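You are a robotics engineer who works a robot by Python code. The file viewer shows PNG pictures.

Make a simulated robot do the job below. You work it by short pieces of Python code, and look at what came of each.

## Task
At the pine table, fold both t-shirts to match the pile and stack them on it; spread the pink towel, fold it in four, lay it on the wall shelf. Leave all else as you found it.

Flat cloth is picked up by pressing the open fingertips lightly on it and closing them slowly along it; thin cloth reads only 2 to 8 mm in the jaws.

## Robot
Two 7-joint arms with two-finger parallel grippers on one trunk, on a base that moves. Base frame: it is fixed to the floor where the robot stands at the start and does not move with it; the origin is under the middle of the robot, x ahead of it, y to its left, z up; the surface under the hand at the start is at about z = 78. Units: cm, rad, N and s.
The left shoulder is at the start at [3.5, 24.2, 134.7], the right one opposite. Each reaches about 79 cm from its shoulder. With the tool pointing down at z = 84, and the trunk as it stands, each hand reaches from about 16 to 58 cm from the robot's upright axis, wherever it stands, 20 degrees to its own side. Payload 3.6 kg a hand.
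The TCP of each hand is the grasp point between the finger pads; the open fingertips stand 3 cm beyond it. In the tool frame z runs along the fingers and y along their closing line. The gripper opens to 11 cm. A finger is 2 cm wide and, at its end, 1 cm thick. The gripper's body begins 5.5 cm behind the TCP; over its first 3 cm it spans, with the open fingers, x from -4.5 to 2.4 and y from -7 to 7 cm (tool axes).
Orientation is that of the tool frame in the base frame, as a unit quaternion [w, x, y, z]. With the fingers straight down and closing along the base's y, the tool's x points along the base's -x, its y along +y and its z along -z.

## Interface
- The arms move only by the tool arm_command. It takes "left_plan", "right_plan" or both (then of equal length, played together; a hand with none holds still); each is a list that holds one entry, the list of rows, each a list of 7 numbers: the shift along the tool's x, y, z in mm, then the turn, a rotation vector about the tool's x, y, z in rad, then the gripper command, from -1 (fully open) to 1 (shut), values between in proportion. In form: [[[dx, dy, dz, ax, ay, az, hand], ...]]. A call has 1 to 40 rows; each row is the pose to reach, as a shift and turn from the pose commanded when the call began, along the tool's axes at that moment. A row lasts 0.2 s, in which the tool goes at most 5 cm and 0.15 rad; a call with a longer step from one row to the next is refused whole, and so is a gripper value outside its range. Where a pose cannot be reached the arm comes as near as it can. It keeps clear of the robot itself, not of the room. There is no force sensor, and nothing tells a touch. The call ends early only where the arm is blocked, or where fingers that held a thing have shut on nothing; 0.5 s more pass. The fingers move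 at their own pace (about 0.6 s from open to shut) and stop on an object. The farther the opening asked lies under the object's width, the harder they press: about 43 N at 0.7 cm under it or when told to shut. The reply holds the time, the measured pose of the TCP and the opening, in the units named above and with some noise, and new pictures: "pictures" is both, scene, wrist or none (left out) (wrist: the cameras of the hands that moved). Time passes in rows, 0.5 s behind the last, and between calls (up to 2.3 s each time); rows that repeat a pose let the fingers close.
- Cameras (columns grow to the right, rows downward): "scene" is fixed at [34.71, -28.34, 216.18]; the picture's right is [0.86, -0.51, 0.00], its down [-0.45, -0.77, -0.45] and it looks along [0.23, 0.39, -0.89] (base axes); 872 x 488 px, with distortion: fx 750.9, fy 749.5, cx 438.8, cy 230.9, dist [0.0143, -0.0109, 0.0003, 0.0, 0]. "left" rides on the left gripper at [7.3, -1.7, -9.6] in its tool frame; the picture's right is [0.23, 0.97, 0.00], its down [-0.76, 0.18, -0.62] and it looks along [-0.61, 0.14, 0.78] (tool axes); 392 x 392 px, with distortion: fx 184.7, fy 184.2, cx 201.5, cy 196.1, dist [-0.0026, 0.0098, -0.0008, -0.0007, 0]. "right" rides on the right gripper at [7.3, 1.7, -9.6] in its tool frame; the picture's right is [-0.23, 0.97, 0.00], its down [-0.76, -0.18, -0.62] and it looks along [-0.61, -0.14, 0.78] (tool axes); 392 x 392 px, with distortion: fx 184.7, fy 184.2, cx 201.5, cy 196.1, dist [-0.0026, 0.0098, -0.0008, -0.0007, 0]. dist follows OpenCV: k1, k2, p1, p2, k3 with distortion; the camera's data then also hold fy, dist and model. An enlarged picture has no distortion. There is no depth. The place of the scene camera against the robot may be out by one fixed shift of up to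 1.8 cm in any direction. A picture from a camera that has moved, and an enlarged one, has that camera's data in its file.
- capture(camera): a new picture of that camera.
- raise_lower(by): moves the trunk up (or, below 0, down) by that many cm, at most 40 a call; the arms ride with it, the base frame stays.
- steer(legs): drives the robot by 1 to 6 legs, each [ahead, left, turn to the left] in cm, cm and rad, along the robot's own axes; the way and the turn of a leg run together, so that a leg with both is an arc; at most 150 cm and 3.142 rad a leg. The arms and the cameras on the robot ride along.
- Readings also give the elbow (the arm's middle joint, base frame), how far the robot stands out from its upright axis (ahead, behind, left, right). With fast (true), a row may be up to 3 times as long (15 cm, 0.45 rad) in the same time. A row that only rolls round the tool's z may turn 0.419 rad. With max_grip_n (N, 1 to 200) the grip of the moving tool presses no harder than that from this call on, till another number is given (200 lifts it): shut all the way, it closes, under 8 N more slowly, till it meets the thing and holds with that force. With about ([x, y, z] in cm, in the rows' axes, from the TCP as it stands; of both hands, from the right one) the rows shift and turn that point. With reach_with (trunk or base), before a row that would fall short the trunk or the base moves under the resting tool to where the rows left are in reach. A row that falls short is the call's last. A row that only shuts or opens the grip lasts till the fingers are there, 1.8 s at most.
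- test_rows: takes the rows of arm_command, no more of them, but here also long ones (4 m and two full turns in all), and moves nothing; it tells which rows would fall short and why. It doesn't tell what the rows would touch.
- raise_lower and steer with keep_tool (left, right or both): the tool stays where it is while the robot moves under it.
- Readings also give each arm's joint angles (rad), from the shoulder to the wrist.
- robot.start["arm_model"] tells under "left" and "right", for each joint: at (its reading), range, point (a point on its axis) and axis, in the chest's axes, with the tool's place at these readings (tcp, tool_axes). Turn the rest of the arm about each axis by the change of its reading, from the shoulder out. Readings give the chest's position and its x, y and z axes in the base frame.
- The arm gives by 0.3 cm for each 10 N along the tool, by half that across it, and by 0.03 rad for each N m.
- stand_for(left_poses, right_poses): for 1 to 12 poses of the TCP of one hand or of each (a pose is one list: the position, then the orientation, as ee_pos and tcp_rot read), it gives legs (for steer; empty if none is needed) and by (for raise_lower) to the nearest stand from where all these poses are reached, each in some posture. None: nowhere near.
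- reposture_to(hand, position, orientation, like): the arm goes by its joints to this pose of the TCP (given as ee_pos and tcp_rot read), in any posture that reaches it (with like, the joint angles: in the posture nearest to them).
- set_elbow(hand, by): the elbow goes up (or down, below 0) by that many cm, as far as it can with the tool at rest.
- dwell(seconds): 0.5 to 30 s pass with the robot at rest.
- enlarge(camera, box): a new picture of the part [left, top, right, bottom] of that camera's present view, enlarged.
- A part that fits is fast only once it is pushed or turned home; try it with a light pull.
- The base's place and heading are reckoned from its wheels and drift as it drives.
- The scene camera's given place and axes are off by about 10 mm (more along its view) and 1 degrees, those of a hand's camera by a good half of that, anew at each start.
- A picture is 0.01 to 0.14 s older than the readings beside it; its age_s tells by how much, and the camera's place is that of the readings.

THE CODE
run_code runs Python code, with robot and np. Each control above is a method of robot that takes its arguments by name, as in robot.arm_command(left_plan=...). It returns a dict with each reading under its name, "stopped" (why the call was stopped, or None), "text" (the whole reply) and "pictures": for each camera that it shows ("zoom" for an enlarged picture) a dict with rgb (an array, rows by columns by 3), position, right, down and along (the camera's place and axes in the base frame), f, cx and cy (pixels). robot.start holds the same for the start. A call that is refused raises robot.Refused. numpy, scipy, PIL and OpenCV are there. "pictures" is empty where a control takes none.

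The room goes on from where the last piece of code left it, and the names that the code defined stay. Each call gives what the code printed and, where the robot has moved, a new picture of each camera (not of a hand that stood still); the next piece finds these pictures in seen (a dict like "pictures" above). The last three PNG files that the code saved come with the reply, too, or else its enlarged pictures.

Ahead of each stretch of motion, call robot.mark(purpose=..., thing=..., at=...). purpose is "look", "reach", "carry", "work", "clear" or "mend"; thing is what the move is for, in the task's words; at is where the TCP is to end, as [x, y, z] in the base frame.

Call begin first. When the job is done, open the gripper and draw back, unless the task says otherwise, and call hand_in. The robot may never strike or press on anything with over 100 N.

Request:
begin()

```text
The code runs in /workdir/runs/start0.
clock: 0.0
left_ee_pos: [39.54, 25.04, 137.15]
left_tcp_rot: [0.005, -0.001, 1.0, -0.002]
left_finger_gap: 10.99
left_joint angles: [2.389, 0.857, -1.883, 1.808, 2.857, -2.15, 1.667]
left_elbow: [20.2, 45.88, 149.9]
right_ee_pos: [40.6, -6.84, 136.01]
right_tcp_rot: [0.0, 0.004, 1.0, 0.0]
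right_finger_gap: 10.99
right_joint angles: [2.166, 0.382, -1.639, 1.62, -1.754, 2.077, -2.585]
right_elbow: [29.2, -33.1, 150.3]
trunk travel left (down, up): [-46.1, 30.2]
robot x, y, heading: [-0.12, 0.28, 0.0]
stands out: [46.0, 27.0, 53.0, 40.0]
chest position: [1.59, 0.03, 134.77]
chest axes: [[0.9991, 0.0, -0.0424], [0.0, 1.0, -0.0001], [0.0424, 0.0001, 0.9991]]
at 0 s; pictures: scene, right, left
```

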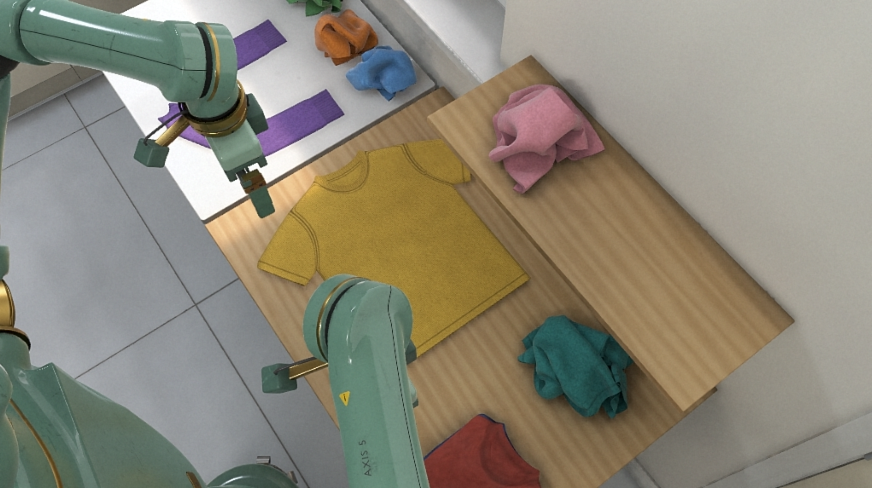

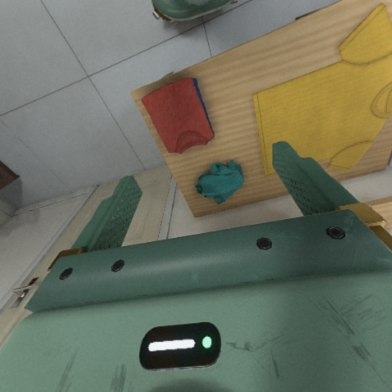

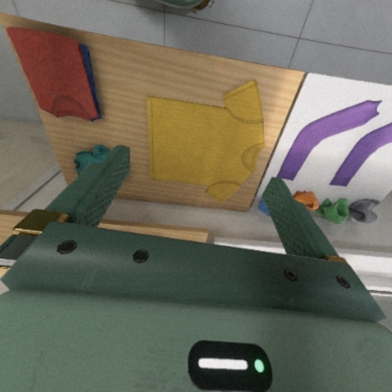

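```python
import pprint
s=robot.start
print(s.keys())
for k,v in s.items():
    if k not in('pictures','text'): print(k, v)
for k,p in s['pictures'].items():
    print(k,{a:b for a,b in p.items() if a!='rgb'}, p['rgb'].shape)
print([m for m in dir(robot) if not m.startswith('_')])
```

```text
dict_keys(['stopped', 'text', 'clock', 'left_ee_pos', 'left_tcp_rot', 'left_finger_gap', 'left_joint angles', 'left_elbow', 'right_ee_pos', 'right_tcp_rot', 'right_finger_gap', 'right_joint angles', 'right_elbow', 'trunk travel left (down, up)', 'robot x, y, heading', 'stands out', 'chest position', 'chest axes', 'pictures', 'arm_model'])
stopped None
clock 0.0
left_ee_pos [39.54, 25.04, 137.15]
left_tcp_rot [0.005, -0.001, 1.0, -0.002]
left_finger_gap 10.99
left_joint angles [2.389, 0.857, -1.883, 1.808, 2.857, -2.15, 1.667]
left_elbow [20.2, 45.88, 149.9]
right_ee_pos [40.6, -6.84, 136.01]
right_tcp_rot [0.0, 0.004, 1.0, 0.0]
right_finger_gap 10.99
right_joint angles [2.166, 0.382, -1.639, 1.62, -1.754, 2.077, -2.585]
right_elbow [29.2, -33.1, 150.3]
trunk travel left (down, up) [-46.1, 30.2]
robot x, y, heading [-0.12, 0.28, 0.0]
stands out [46.0, 27.0, 53.0, 40.0]
chest position [1.59, 0.03, 134.77]
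chest axes [[0.9991, 0.0, -0.0424], [0.0, 1.0, -0.0001], [0.0424, 0.0001, 0.9991]]
arm_model {'left': {'at': [2.38866, 0.85678, -1.88286, 1.80799, 2.85745, -2.14972, 1.66592], 'range': [[-1.15192, 2.96706], [-0.40143, 2.56563], [-2.56563, 2.56563], [0.03491, 2.51327], [-2.86234, 2.86234], [-2.86234, 2.86234], [-3.00197, 3.00197]], 'point': [[1.94, 17.36, 0.03], [1.94, 24.16, 0.03], [6.13, 31.23, 4.5], [17.99, 45.92, 15.86], [25.19, 40.41, 19.22], [36.76, 25.07, 23.02], [37.05, 25.05, 17.53]], 'axis': [[0.0, -1.0, -0.0001], [-0.73, -0.0001, 0.6835], [-0.4476, -0.7557, -0.4781], [0.5362, 0.2011, -0.8198], [-0.5904, 0.7835, -0.1939], [-0.8874, 0.082, 0.4537], [-0.0528, 0.0031, 0.9986]], 'slides': [False, False, False, False, False, False, False], 'tcp': [37.76, 25.01, 4.05], 'tool_axes': [[-0.9986, -0.0021, -0.0528], [-0.002, 1.0, -0.0032], [0.0528, -0.0031, -0.9986]]}, 'right': {'at': [2.1663, 0.3817, -1.63886, 1.61949, -1.75388, 2.07607, -2.58536], 'range': [[-1.15192, 2.96706], [-0.40143, 2.56563], [-2.56563, 2.56563], [0.03491, 2.51327], [-2.86234, 2.86234], [-2.86234, 2.86234], [-3.00197, 3.00197]], 'point': [[1.94, -17.38, 0.02], [1.94, -24.18, 0.02], [9.13, -27.67, 4.9], [26.91, -33.11, 16.72], [32.04, -25.37, 19.43], [38.07, -6.9, 21.91], [38.3, -6.9, 16.42]], 'axis': [[0.0, -1.0, -0.0001], [0.5613, 0.0001, -0.8276], [0.7681, -0.3725, 0.5209], [-0.5391, 0.063, 0.8399], [0.3079, 0.9429, 0.1268], [-0.4286, 0.7401, -0.5183], [0.0426, 0.0008, -0.9991]], 'slides': [False, False, False, False, False, False, False], 'tcp': [38.88, -6.89, 2.93], 'tool_axes': [[-0.9991, 0.0094, -0.0426], [0.0094, 1.0, 0.0012], [0.0426, 0.0008, -0.9991]]}}
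scene {'position': array([ 34.71, -28.34, 216.18]), 'right': array([ 0.8615, -0.5078,  0.    ]), 'down': array([-0.4537, -0.7697, -0.4491]), 'along': array([ 0.228 ,  0.3869, -0.8935]), 'f': 750.9, 'cx': 438.8, 'cy': 230.9, 'fy': 749.5, 'dist': array([ 0.0143, -0.0109,  0.0003,  0.    ,  0.    ]), 'model': 'radial', 'age_s': 0.013} (488, 872, 3)
right {'position': array([ 33.32,  -5.1 , 145.65]), 'right': array([ 2.363e-01,  9.717e-01, -1.000e-04]), 'down': array([ 0.7606, -0.1849,  0.6224]), 'along': array([ 0.6048, -0.1472, -0.7827]), 'f': 184.7, 'cx': 201.5, 'cy': 196.1, 'fy': 184.2, 'dist': array([-0.0026,  0.0098, -0.0008, -0.0007,  0.    ]), 'model': 'radial', 'age_s': 0.023} (392, 392, 3)
left {'position': array([ 32.24,  23.38, 146.68]), 'right': array([-0.2295,  0.9734, -0.006 ]), 'down': array([0.7553, 0.1818, 0.6297]), 'along': array([ 0.614 ,  0.14  , -0.7768]), 'f': 184.7, 'cx': 201.5, 'cy': 196.1, 'fy': 184.2, 'dist': array([-0.0026,  0.0098, -0.0008, -0.0007,  0.    ]), 'model': 'radial', 'age_s': 0.044} (392, 392, 3)
['Refused', 'start']
at 0 s; pictures: none, as the robot has not moved
```

```python
import cv2
from PIL import Image
from scipy.spatial.transform import Rotation as Rot
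np.set_printoptions(precision=2,suppress=True,linewidth=160)
def ray(p,u,v):
    f=p['f'];fy=p.get('fy',f)
    K=np.array([[f,0,p['cx']],[0,fy,p['cy']],[0,0,1.]])
    d=p.get('dist',None)
    if d is None: d=np.zeros(5)
    x,y=cv2.undistortPoints(np.array([[[u,v]]],float),K,np.array(d,float))[0,0]
    r=np.array(p['along'])+x*np.array(p['right'])+y*np.array(p['down'])
    return r/np.linalg.norm(r)
def hit(p,u,v,z=78):
    r=ray(p,u,v);o=np.array(p['position']);return o+r*(z-o[2])/r[2]
def proj(p,P):
    P=np.atleast_2d(np.array(P,float))-np.array(p['position'])
    c=np.stack([P@np.array(p['right']),P@np.array(p['down']),P@np.array(p['along'])],1)
    x=c[:,0]/c[:,2];y=c[:,1]/c[:,2]
    d=p.get('dist',None)
    if d is not None:
        k1,k2,p1,p2,k3=d;r2=x*x+y*y;s=1+k1*r2+k2*r2**2+k3*r2**3
        x,y=x*s+2*p1*x*y+p2*(r2+2*x*x),y*s+p1*(r2+2*y*y)+2*p2*x*y
    uv=np.stack([p['f']*x+p['cx'],p.get('fy',p['f'])*y+p['cy']],1)
    uv[c[:,2]<=0.5]=-1e4
    return uv
def tri(obs):
    A=np.zeros((3,3));b=np.zeros(3)
    for p,u,v in obs:
        r=ray(p,u,v);M=np.eye(3)-np.outer(r,r);A+=M;b+=M@np.array(p['position'])
    X=np.linalg.solve(A,b)
    return X,[float(np.linalg.norm(np.cross(X-np.array(p['position']),ray(p,u,v)))) for p,u,v in obs]
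def ortho(p,z=78,xr=(15,105),yr=(-65,65),s=8,grid=True,name=None):
    # up = +x, left = +y
    xs=xr[1]-np.arange(int((xr[1]-xr[0])*s))/s; ys=yr[1]-np.arange(int((yr[1]-yr[0])*s))/s
    X,Y=np.meshgrid(xs,ys,indexing='ij')
    uv=proj(p,np.stack([X.ravel(),Y.ravel(),np.full(X.size,z)],1)).astype(np.float32)
    im=cv2.remap(np.ascontiguousarray(p['rgb']),uv[:,0].reshape(X.shape),uv[:,1].reshape(X.shape),cv2.INTER_CUBIC)
    if grid:
        ov=im.copy()
        for x in range(int(np.ceil(xr[0]/10))*10,int(xr[1])+1,10):
            r=int((xr[1]-x)*s);cv2.line(ov,(0,r),(im.shape[1],r),(255,255,255),1)
        for y in range(int(np.ceil(yr[0]/10))*10,int(yr[1])+1,10):
            c=int((yr[1]-y)*s);cv2.line(ov,(c,0),(c,im.shape[0]),(255,255,255),1)
        im=cv2.addWeighted(ov,0.35,im,0.65,0)
        for x in range(int(np.ceil(xr[0]/10))*10,int(xr[1])+1,10):
            r=int((xr[1]-x)*s);cv2.putText(im,str(x),(2,r-2),0,0.45,(0,0,255),1)
        for y in range(int(np.ceil(yr[0]/10))*10,int(yr[1])+1,10):
            c=int((yr[1]-y)*s);cv2.putText(im,str(y),(c+2,12),0,0.45,(0,0,255),1)
    if name: Image.fromarray(im).save(name)
    return im
def save(im,name,k=1):
    if k!=1: im=cv2.resize(im,None,fx=k,fy=k,interpolation=cv2.INTER_CUBIC)
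    Image.fromarray(im).save(name)
P0=robot.start['pictures']
ortho(P0['scene'],name='a.png');ortho(P0['left'],name='b.png');ortho(P0['right'],name='c.png')
```

```text
at 0 s; pictures: a.png, b.png, c.png
```

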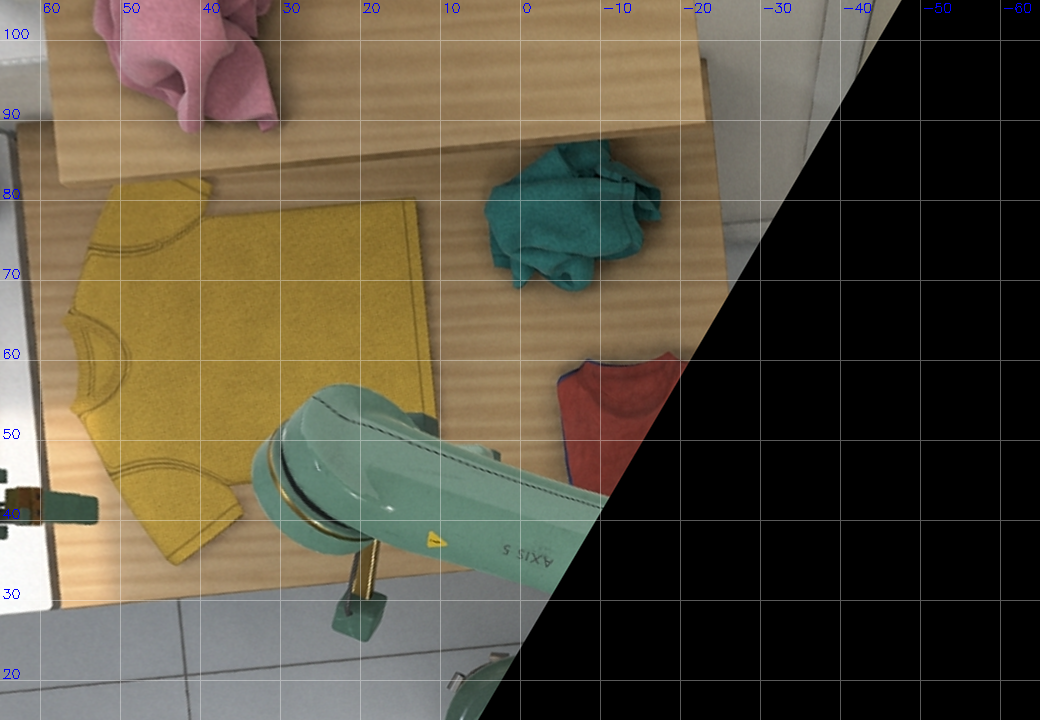

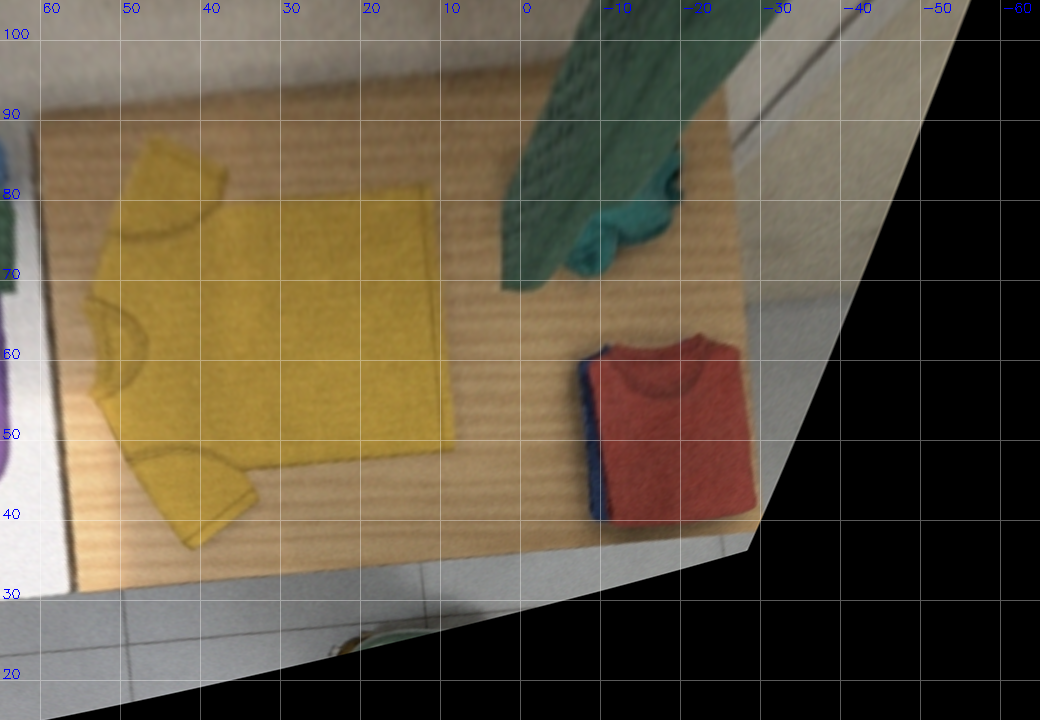

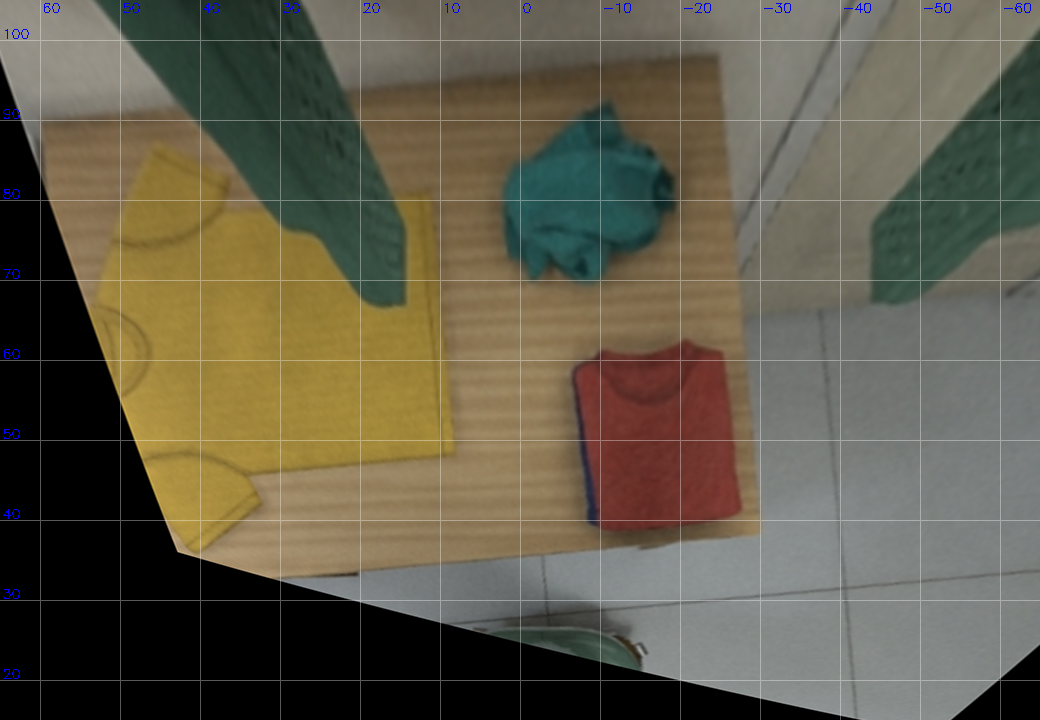

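```python
z1=robot.enlarge(camera='right',box=[125,60,235,170])['pictures']['zoom']
z2=robot.enlarge(camera='left',box=[0,15,125,140])['pictures']['zoom']
z3=robot.enlarge(camera='scene',box=[400,380,600,488])['pictures']['zoom']
print({a:b for a,b in z1.items() if a!='rgb'},z1['rgb'].shape)
```

```text
{'position': array([ 33.32,  -5.1 , 145.65]), 'right': array([ 0.24,  0.97, -0.  ]), 'down': array([ 0.76, -0.18,  0.62]), 'along': array([ 0.6 , -0.15, -0.78]), 'f': 658.4, 'cx': 272.4, 'cy': 484.9, 'age_s': 0.023} (392, 392, 3)
at 0 s; pictures: 002_zoom.png, 003_zoom.png, 004_zoom.png
```

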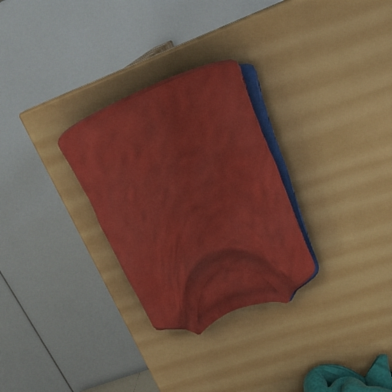

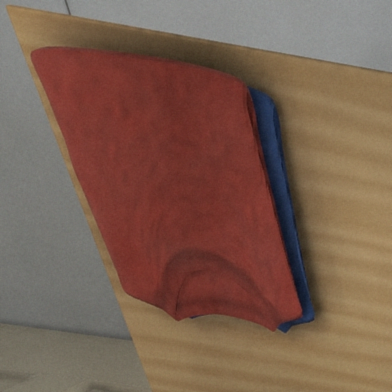

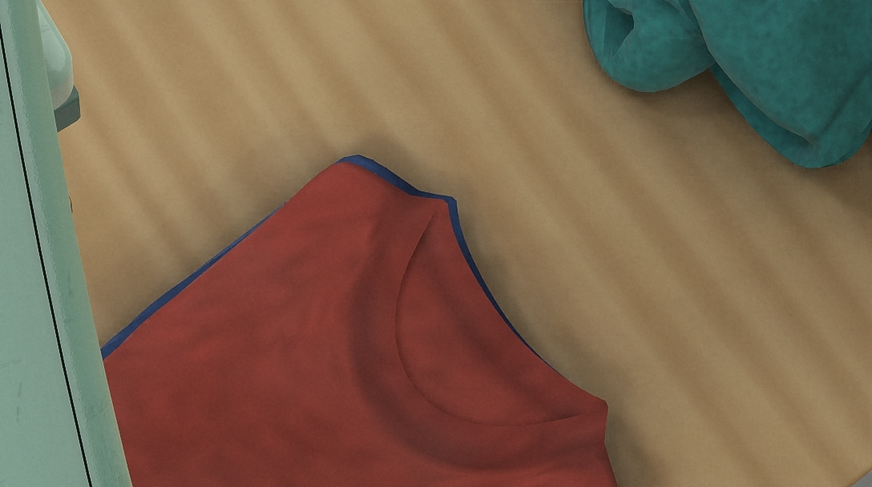

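```python
z4=robot.enlarge(camera='scene',box=[460,60,640,210])['pictures']['zoom']
z5=robot.enlarge(camera='scene',box=[490,295,660,435])['pictures']['zoom']
z6=robot.enlarge(camera='scene',box=[230,110,550,370])['pictures']['zoom']
```

```text
at 0 s; pictures: 005_zoom.png, 006_zoom.png, 007_zoom.png
```

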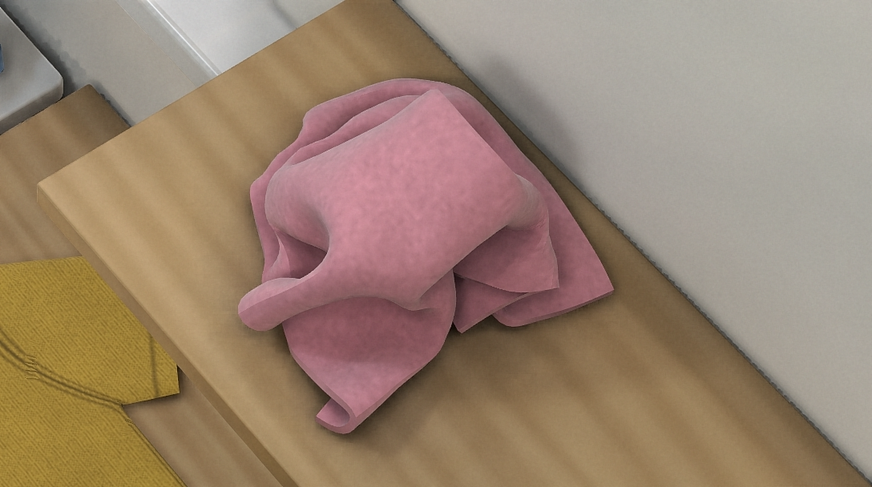

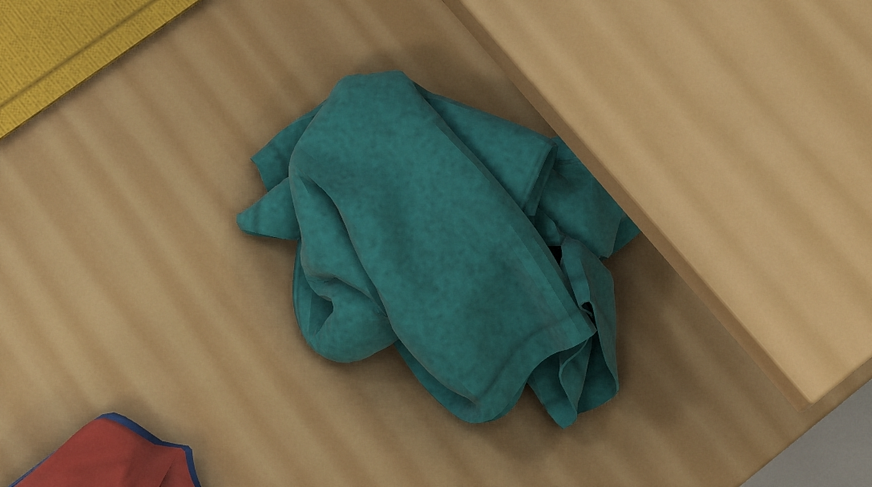

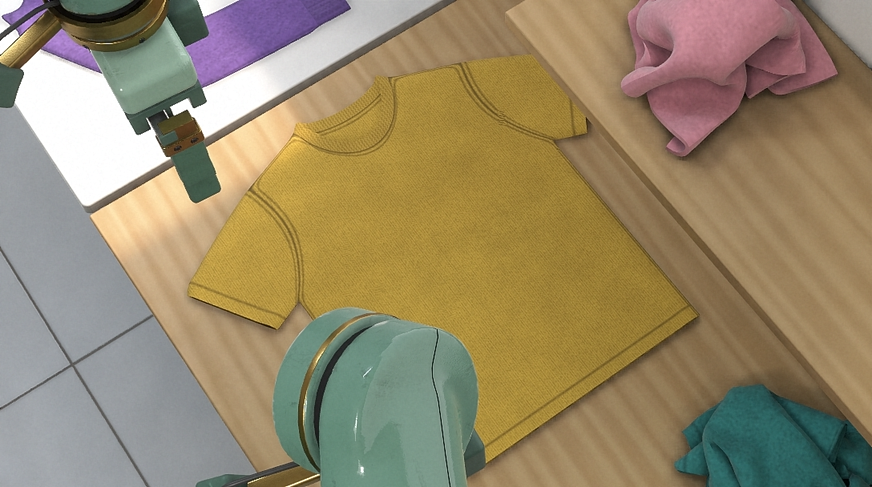

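```python
zl=robot.enlarge(camera='left',box=[150,170,290,310])['pictures']['zoom']
zl2=robot.enlarge(camera='left',box=[130,55,320,245])['pictures']['zoom']
zr=robot.enlarge(camera='right',box=[292,140,392,240])['pictures']['zoom']
```

```text
at 0 s; pictures: 008_zoom.png, 009_zoom.png, 010_zoom.png
```

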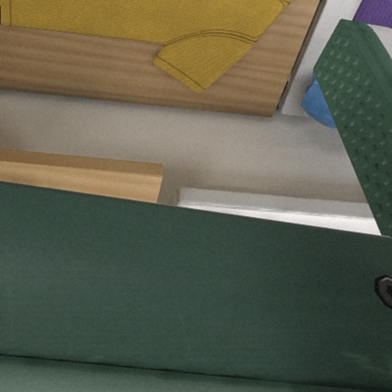

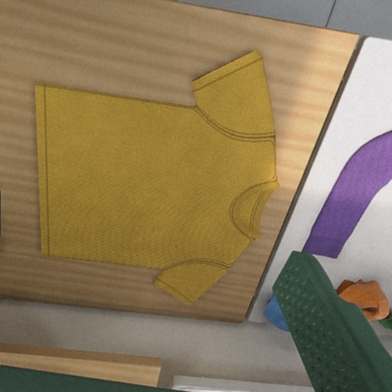

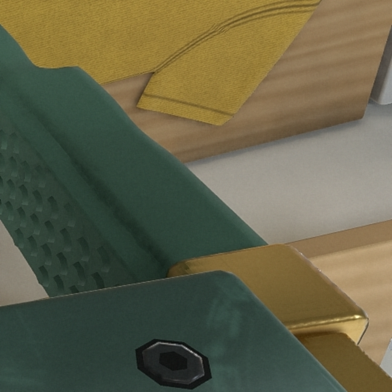

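```python
S=P0['scene'];Lc=P0['left'];Rc=P0['right']
print('shelf top near-left',tri([(z4,38,184),(zl,163,176)]))
print('shelf bottom near-left',tri([(z4,40,205),(zl,163,165)]))
print('table near-left',tri([(z6,89,214),(zl2,358,36)]))
print('table far-left',tri([(z4,91,84),(zl,274,116),(zr,364,118)]))
print('near sleeve tip',tri([(z6,188,295),(zl2,257,49)]))
print('near sleeve low',tri([(z6,278,329),(zl2,192,78)]))
print('far sleeve low',tri([(z6,588,133),(zl,153,63),(zr,137,107)]))
print('far hem',tri([(z6,697,317),(zl2,41,255)]))
print('table near-right',tri([(z1,20,114),(z2,7,5)]))
print('collar',tri([(z1,199,335),(z2,177,320),(z3,607,402)]))
for z in (105,110,115,120):
    print(z,[hit(S,u,v,z) for u,v in [(429,116),(531,56),(794,321),(685,411)]])
```

```text
shelf top near-left (array([ 69.35,  34.01, 115.04]), [0.3478361407419406, 0.3478361407419378])
shelf bottom near-left (array([ 69.38,  33.95, 113.53]), [0.19974751949375033, 0.199747519493741])
table near-left (array([30.59, 47.53, 94.22]), [0.8879203620728623, 0.8879203620728654])
table far-left (array([89.76, 60.95, 78.84]), [1.268871858112271, 0.3594320443460391, 1.0796986955244432])
near sleeve tip (array([35.11, 38.84, 86.25]), [0.6856561414470097, 0.6856561414470198])
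near sleeve low (array([41.06, 31.7 , 84.31]), [0.3423310563534808, 0.3423310563534621])
far sleeve low (array([81.39, 35.97, 80.73]), [0.9593659963990055, 0.5210283396184482, 1.131784232067467])
far hem (array([78.8 , 11.81, 82.5 ]), [0.21280769187096785, 0.21280769187097887])
table near-right (array([ 38.58, -29.7 ,  78.56]), [0.17937097118159853, 0.17937097118160478])
collar (array([ 60.55, -19.  ,  83.48]), [0.4385593419707792, 0.5640012816953571, 0.45474693417733675])
105 [array([ 73.31,  40.62, 105.  ]), array([ 96.66,  42.71, 105.  ]), array([102.78, -21.87, 105.  ]), array([ 79.25, -24.31, 105.  ])]
110 [array([ 71.57,  37.52, 110.  ]), array([ 93.87,  39.52, 110.  ]), array([ 99.72, -22.16, 110.  ]), array([ 77.25, -24.49, 110.  ])]
115 [array([ 69.84,  34.42, 115.  ]), array([ 91.09,  36.32, 115.  ]), array([ 96.66, -22.45, 115.  ]), array([ 75.24, -24.68, 115.  ])]
120 [array([ 68.1 ,  31.32, 120.  ]), array([ 88.3 ,  33.13, 120.  ]), array([ 93.6 , -22.74, 120.  ]), array([ 73.24, -24.86, 120.  ])]
at 0 s; pictures: none, as the robot has not moved
```

```python
def q2R(q): return Rot.from_quat([q[1],q[2],q[3],q[0]]).as_matrix()
def R2q(R):
    x,y,z,w=Rot.from_matrix(R).as_quat();return [float(w),float(x),float(y),float(z)]
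RD=np.diag([-1.,1,-1])
def Rz(a): return Rot.from_euler('z',a,degrees=True).as_matrix()
def ori(yaw=0,tilt=0,tdir=0):
    # fingers down, closing line along base y turned by yaw; fingers then lean by tilt toward heading tdir
    ax=np.array([np.sin(np.radians(tdir)),-np.cos(np.radians(tdir)),0])
    return Rot.from_rotvec(ax*np.radians(tilt)).as_matrix()@Rz(yaw)@RD
print(ori(0,30,0)[:,2])
def pose(p,R): return [float(a) for a in p]+R2q(R)
AM=robot.start['arm_model']
def fk(h,q):
    m=AM[h];T=np.eye(4);pts=[];axs=[]
    for i in range(7):
        p=np.array(m['point'][i]);a=np.array(m['axis'][i]);a=a/np.linalg.norm(a)
        pts.append(T[:3,:3]@p+T[:3,3]);axs.append(T[:3,:3]@a)
        R=Rot.from_rotvec(a*(q[i]-m['at'][i])).as_matrix();M=np.eye(4);M[:3,:3]=R;M[:3,3]=p-R@p;T=T@M
    return T[:3,:3]@np.array(m['tcp'])+T[:3,3],T[:3,:3]@np.array(m['tool_axes']).T,np.array(pts),np.array(axs)
st=robot.start
def tobase(st,P): return np.array(st['chest position'])+np.array(P)@np.array(st['chest axes'])
for h in('left','right'):
    p,R,pts,_=fk(h,st[h+'_joint angles']);print(tobase(st,p),tobase(st,pts[3]),tobase(st,pts[5]))
r=robot.stand_for(left_poses=[pose([53,51,80.5],ori(-85)),pose([69,52,81],ori(-85)),pose([40,51,115],ori(-85))],right_poses=[pose([56,10,80.5],ori(95)),pose([72,11,81],ori(95)),pose([42,10,115],ori(95))])
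print(r)
r=robot.test_rows(left_plan=[[[-100,0,500,0,0,0,-1]]]);print(r)
```

```text
[ 0.5   0.   -0.87]
[ 39.49  25.06 137.22] [ 20.23  45.96 149.85] [ 39.29  25.11 156.22]
[ 40.54  -6.88 136.03] [ 29.19 -33.09 150.33] [ 40.56  -6.87 155.03]
{'stopped': None, 'text': 'legs: [[15.0, 30.0, 0.0]]\nby: -20.0', 'legs': [[15.0, 30.0, 0.0]], 'by': -20.0, 'pictures': {}}
{'stopped': None, 'text': 'every row is in reach', 'every row is in reach': '', 'pictures': {}}
at 0 s; pictures: scene
```

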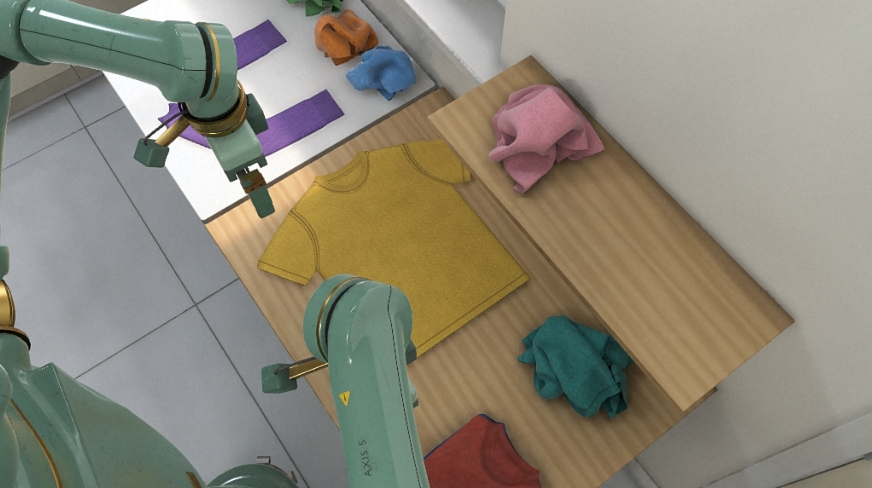

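```python
a=robot.enlarge(camera='right',box=[120,0,280,160])['pictures']['zoom']
b=robot.enlarge(camera='left',box=[110,0,260,150])['pictures']['zoom']
c=robot.enlarge(camera='scene',box=[0,200,400,488])['pictures']['zoom']
```

```text
at 0 s; pictures: 014_zoom.png, 015_zoom.png, 016_zoom.png
```

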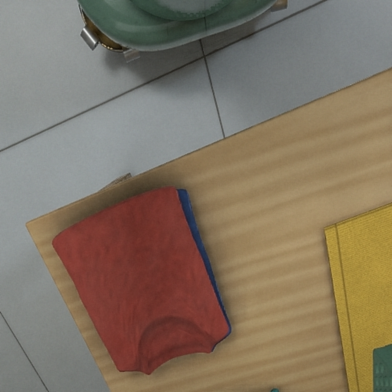

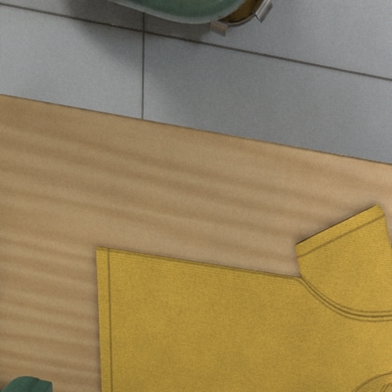

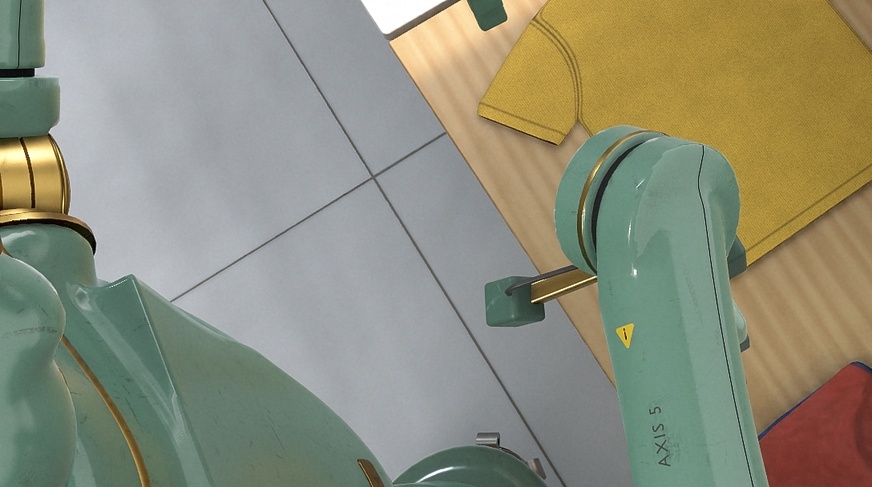

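```python
ortho(S,z=78,xr=(-15,45),yr=(-20,60),name='a.png')
TH=np.radians(4.9);EA=np.array([np.cos(TH),np.sin(TH),0]);EB=np.array([-np.sin(TH),np.cos(TH),0]);O=np.array([38.4,-29.8,0])
def T(a,b,z): return O+a*EA+b*EB+np.array([0,0,z])
def toT(P):
    d=np.array(P,float)-O;return np.stack([d@EA,d@EB,d[...,2]],-1)
def orthoT(p,z=78,ar=(-8,64),br=(-6,94),s=10,name=None,step=5):
    xs=ar[1]-np.arange(int((ar[1]-ar[0])*s))/s; ys=br[1]-np.arange(int((br[1]-br[0])*s))/s
    X,Y=np.meshgrid(xs,ys,indexing='ij')
    P=O+X.reshape(-1,1)*EA+Y.reshape(-1,1)*EB+np.array([0,0,z])
    uv=proj(p,P).astype(np.float32)
    im=cv2.remap(np.ascontiguousarray(p['rgb']),uv[:,0].reshape(X.shape),uv[:,1].reshape(X.shape),cv2.INTER_CUBIC)
    ov=im.copy()
    A=range(int(np.ceil(ar[0]/step))*step,int(ar[1])+1,step);B=range(int(np.ceil(br[0]/step))*step,int(br[1])+1,step)
    for x in A:
        r=int((ar[1]-x)*s);cv2.line(ov,(0,r),(im.shape[1],r),(255,255,255),1)
    for y in B:
        c=int((br[1]-y)*s);cv2.line(ov,(c,0),(c,im.shape[0]),(255,255,255),1)
    im=cv2.addWeighted(ov,0.25,im,0.75,0)
    for x in A: cv2.putText(im,str(x),(2,int((ar[1]-x)*s)-2),0,0.45,(0,0,255),1)
    for y in B: cv2.putText(im,str(y),(int((br[1]-y)*s)+2,12),0,0.45,(0,0,255),1)
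    if name: Image.fromarray(im).save(name)
    return im
orthoT(zl2,br=(28,94),s=12,name='b.png')
orthoT(z1,z=83,ar=(-4,30),br=(-4,30),s=20,name='c.png')
```

```text
at 0 s; pictures: a.png, b.png, c.png
```

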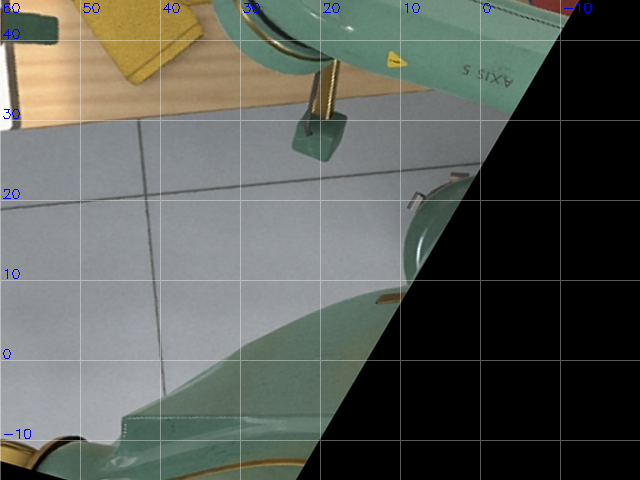

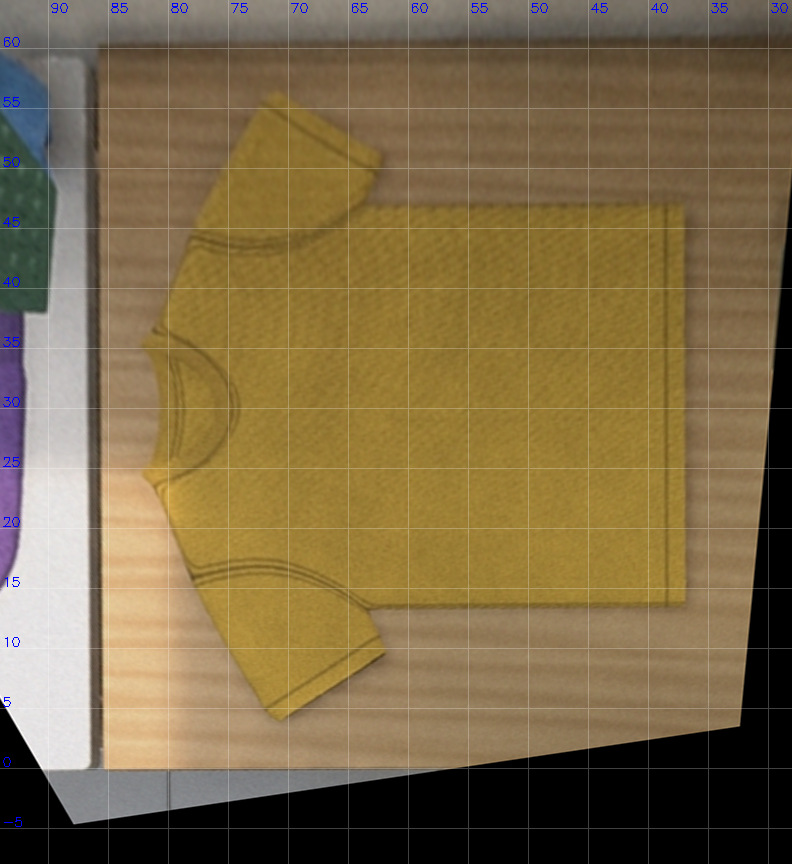

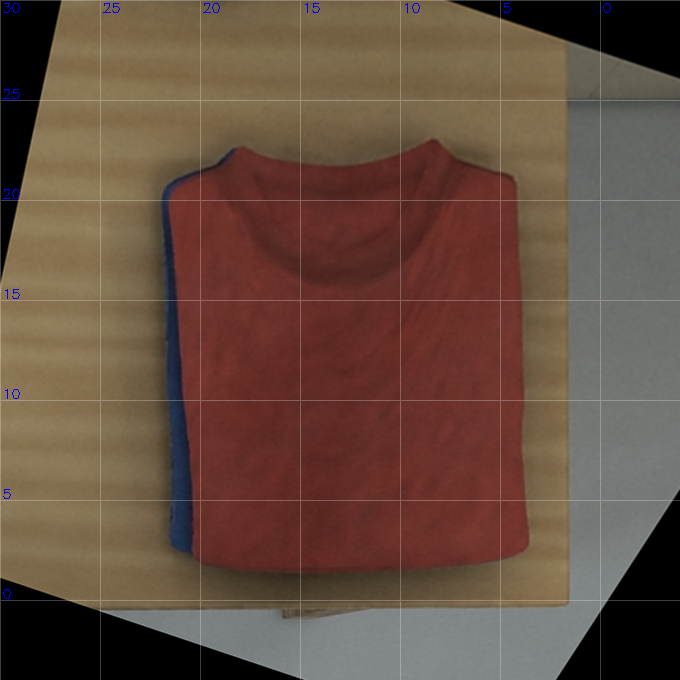

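```python
ortho(a,z=8,xr=(0,50),yr=(-40,40),name='a.png');ortho(b,z=8,xr=(0,50),yr=(-40,60),name='b.png');ortho(c,z=8,xr=(-10,50),yr=(0,100),name='c.png')
```

```text
at 0 s; pictures: a.png, b.png, c.png
```

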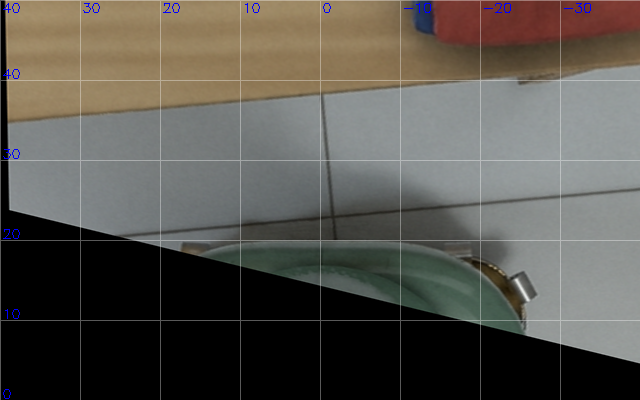

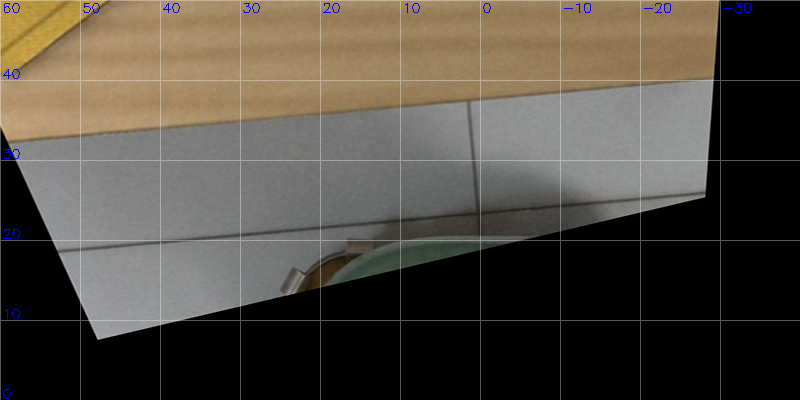

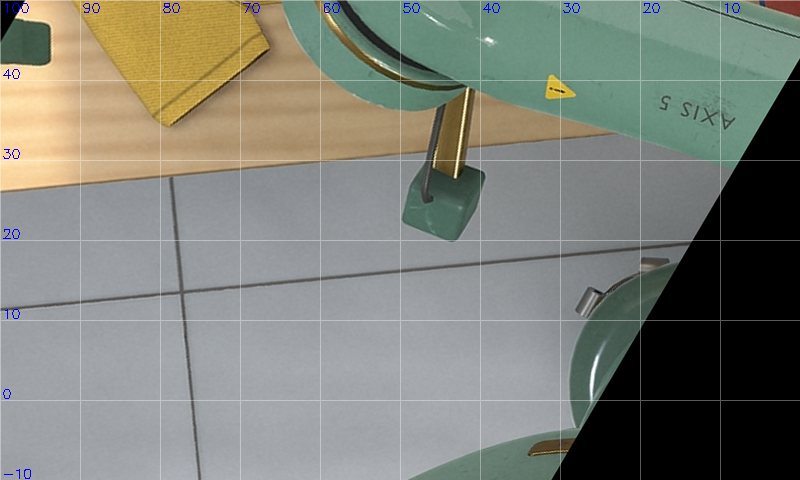

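```python
ST=dict(robot.start)
CMD={}
def sync(r,hands=('left','right')):
    for h in hands: CMD[h]=(np.array(r[h+'_ee_pos'],float),q2R(r[h+'_tcp_rot']))
sync(ST);GR={'left':-1.,'right':-1.}
def upd(r):
    for k,v in r.items():
        if k not in('pictures',): ST[k]=v
def show():
    for h in('left','right'):
        print(h,'T',toT(ST[h+'_ee_pos']),'gap',ST[h+'_finger_gap'],'q',np.array(ST[h+'_joint angles']),'elbT',toT(ST[h+'_elbow']))
    x,y,t=ST['robot x, y, heading']
    print('base T',toT([x,y,0])[:2],'head',round(np.degrees(t-TH),1),'chest',toT(ST['chest position']),'bow',round(float(np.degrees(-np.arcsin(ST['chest axes'][0][2]))),1),'t',ST['clock'],'stopped',ST['stopped'])
def leg_to(a,b,head=0):
    x,y,t=ST['robot x, y, heading'];d=T(a,b,0)[:2]-np.array([x,y]);dt=TH+np.radians(head)-t
    m=t+dt/2;k=1 if abs(dt)<1e-4 else (dt/2)/np.sin(dt/2)
    return [float(k*(d[0]*np.cos(m)+d[1]*np.sin(m))),float(k*(-d[0]*np.sin(m)+d[1]*np.cos(m))),float(dt)]
def drive(a,b,head=0,**kw):
    r=robot.steer(legs=[leg_to(a,b,head)],**kw);upd(r);sync(r);return r
def trunk(by,**kw):
    r=robot.raise_lower(by=by,**kw);upd(r);sync(r);return r
robot.mark(purpose='reach',thing='yellow t-shirt',at=[float(v) for v in T(21.7,78,81)])
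r=drive(-22,59);print(r['text'])
r=trunk(-20);print(r['text']);show()
```

```text
clock: 2.3
left_ee_pos: [48.8, 54.87, 137.19]
left_tcp_rot: [0.005, -0.044, 0.999, -0.001]
left_finger_gap: 10.99
left_joint angles: [2.389, 0.857, -1.883, 1.808, 2.859, -2.15, 1.667]
left_elbow: [27.79, 74.2, 149.81]
right_ee_pos: [52.6, 23.13, 136.02]
right_tcp_rot: [0.0, -0.038, 0.999, 0.001]
right_finger_gap: 10.99
right_joint angles: [2.166, 0.384, -1.639, 1.62, -1.754, 2.077, -2.587]
right_elbow: [43.5, -3.81, 150.29]
trunk travel left (down, up): [-46.1, 30.2]
robot x, y, heading: [11.53, 27.06, 0.084]
stands out: [46.0, 31.0, 53.0, 40.0]
chest position: [13.16, 26.71, 134.77]
chest axes: [[0.9955, 0.0851, -0.0422], [-0.0851, 0.9964, 0.001], [0.0421, 0.0025, 0.9991]]
clock: 5.3
left_ee_pos: [52.57, 55.31, 113.27]
left_tcp_rot: [-0.047, -0.044, 0.998, -0.004]
left_finger_gap: 10.99
left_joint angles: [2.597, 0.84, -2.082, 1.861, 2.859, -2.005, 1.548]
left_elbow: [32.4, 74.3, 130.41]
right_ee_pos: [52.53, 23.26, 116.14]
right_tcp_rot: [0.0, -0.038, 0.999, 0.001]
right_finger_gap: 10.99
right_joint angles: [2.363, 0.431, -1.609, 1.806, -1.66, 2.026, -2.419]
right_elbow: [47.33, -5.01, 131.21]
trunk travel left (down, up): [-26.1, 50.2]
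robot x, y, heading: [11.51, 27.02, 0.084]
stands out: [51.0, 31.0, 53.0, 40.0]
chest position: [18.18, 27.24, 114.81]
chest axes: [[0.9793, 0.0837, -0.1843], [-0.0852, 0.9964, -0.0001], [0.1836, 0.0157, 0.9829]]
the left hand was carried 3.8 cm aside
left T [ 21.39  83.59 113.27] gap 10.99 q [ 2.6   0.84 -2.08  1.86  2.86 -2.    1.55] elbT [  2.91 104.23 130.41]
right T [ 18.61  51.66 116.14] gap 10.99 q [ 2.36  0.43 -1.61  1.81 -1.66  2.03 -2.42] elbT [ 11.01  23.94 131.21]
base T [-21.94  58.91] head -0.1 chest [-15.27  58.56 114.81] bow 10.6 t 5.3 stopped None
at 5 s; pictures: scene, right, left
```

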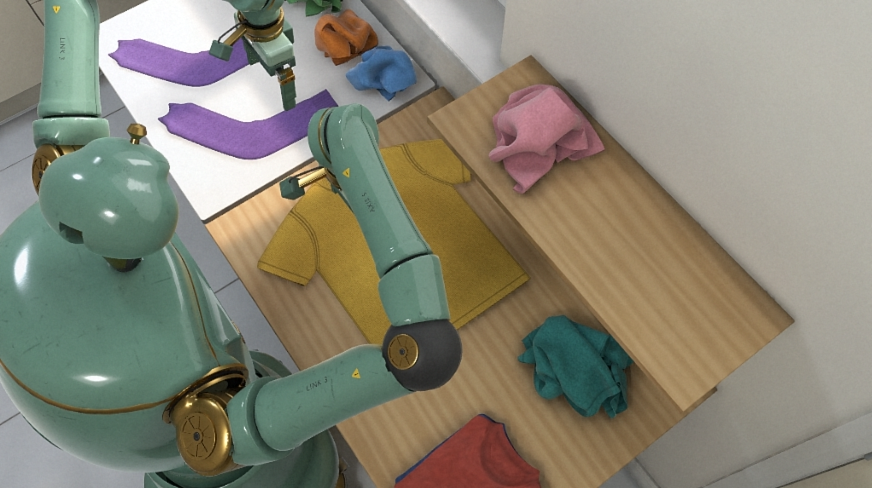

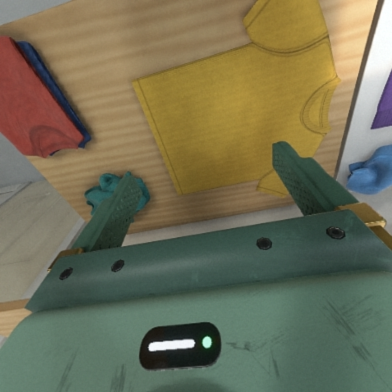

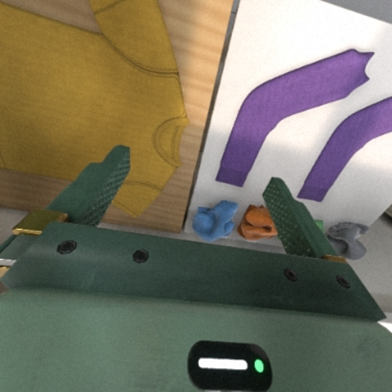

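```python
P1=dict(seen);ST1=dict(ST)
zr1=robot.enlarge(camera='right',box=[120,0,350,230])['pictures']['zoom']
zl1=robot.enlarge(camera='left',box=[60,20,280,240])['pictures']['zoom']
orthoT(zr1,br=(28,94),s=12,name='a.png');orthoT(zl1,br=(28,94),s=12,name='b.png');orthoT(seen['scene'],name='c.png')
```

```text
at 5 s; pictures: a.png, b.png, c.png
```

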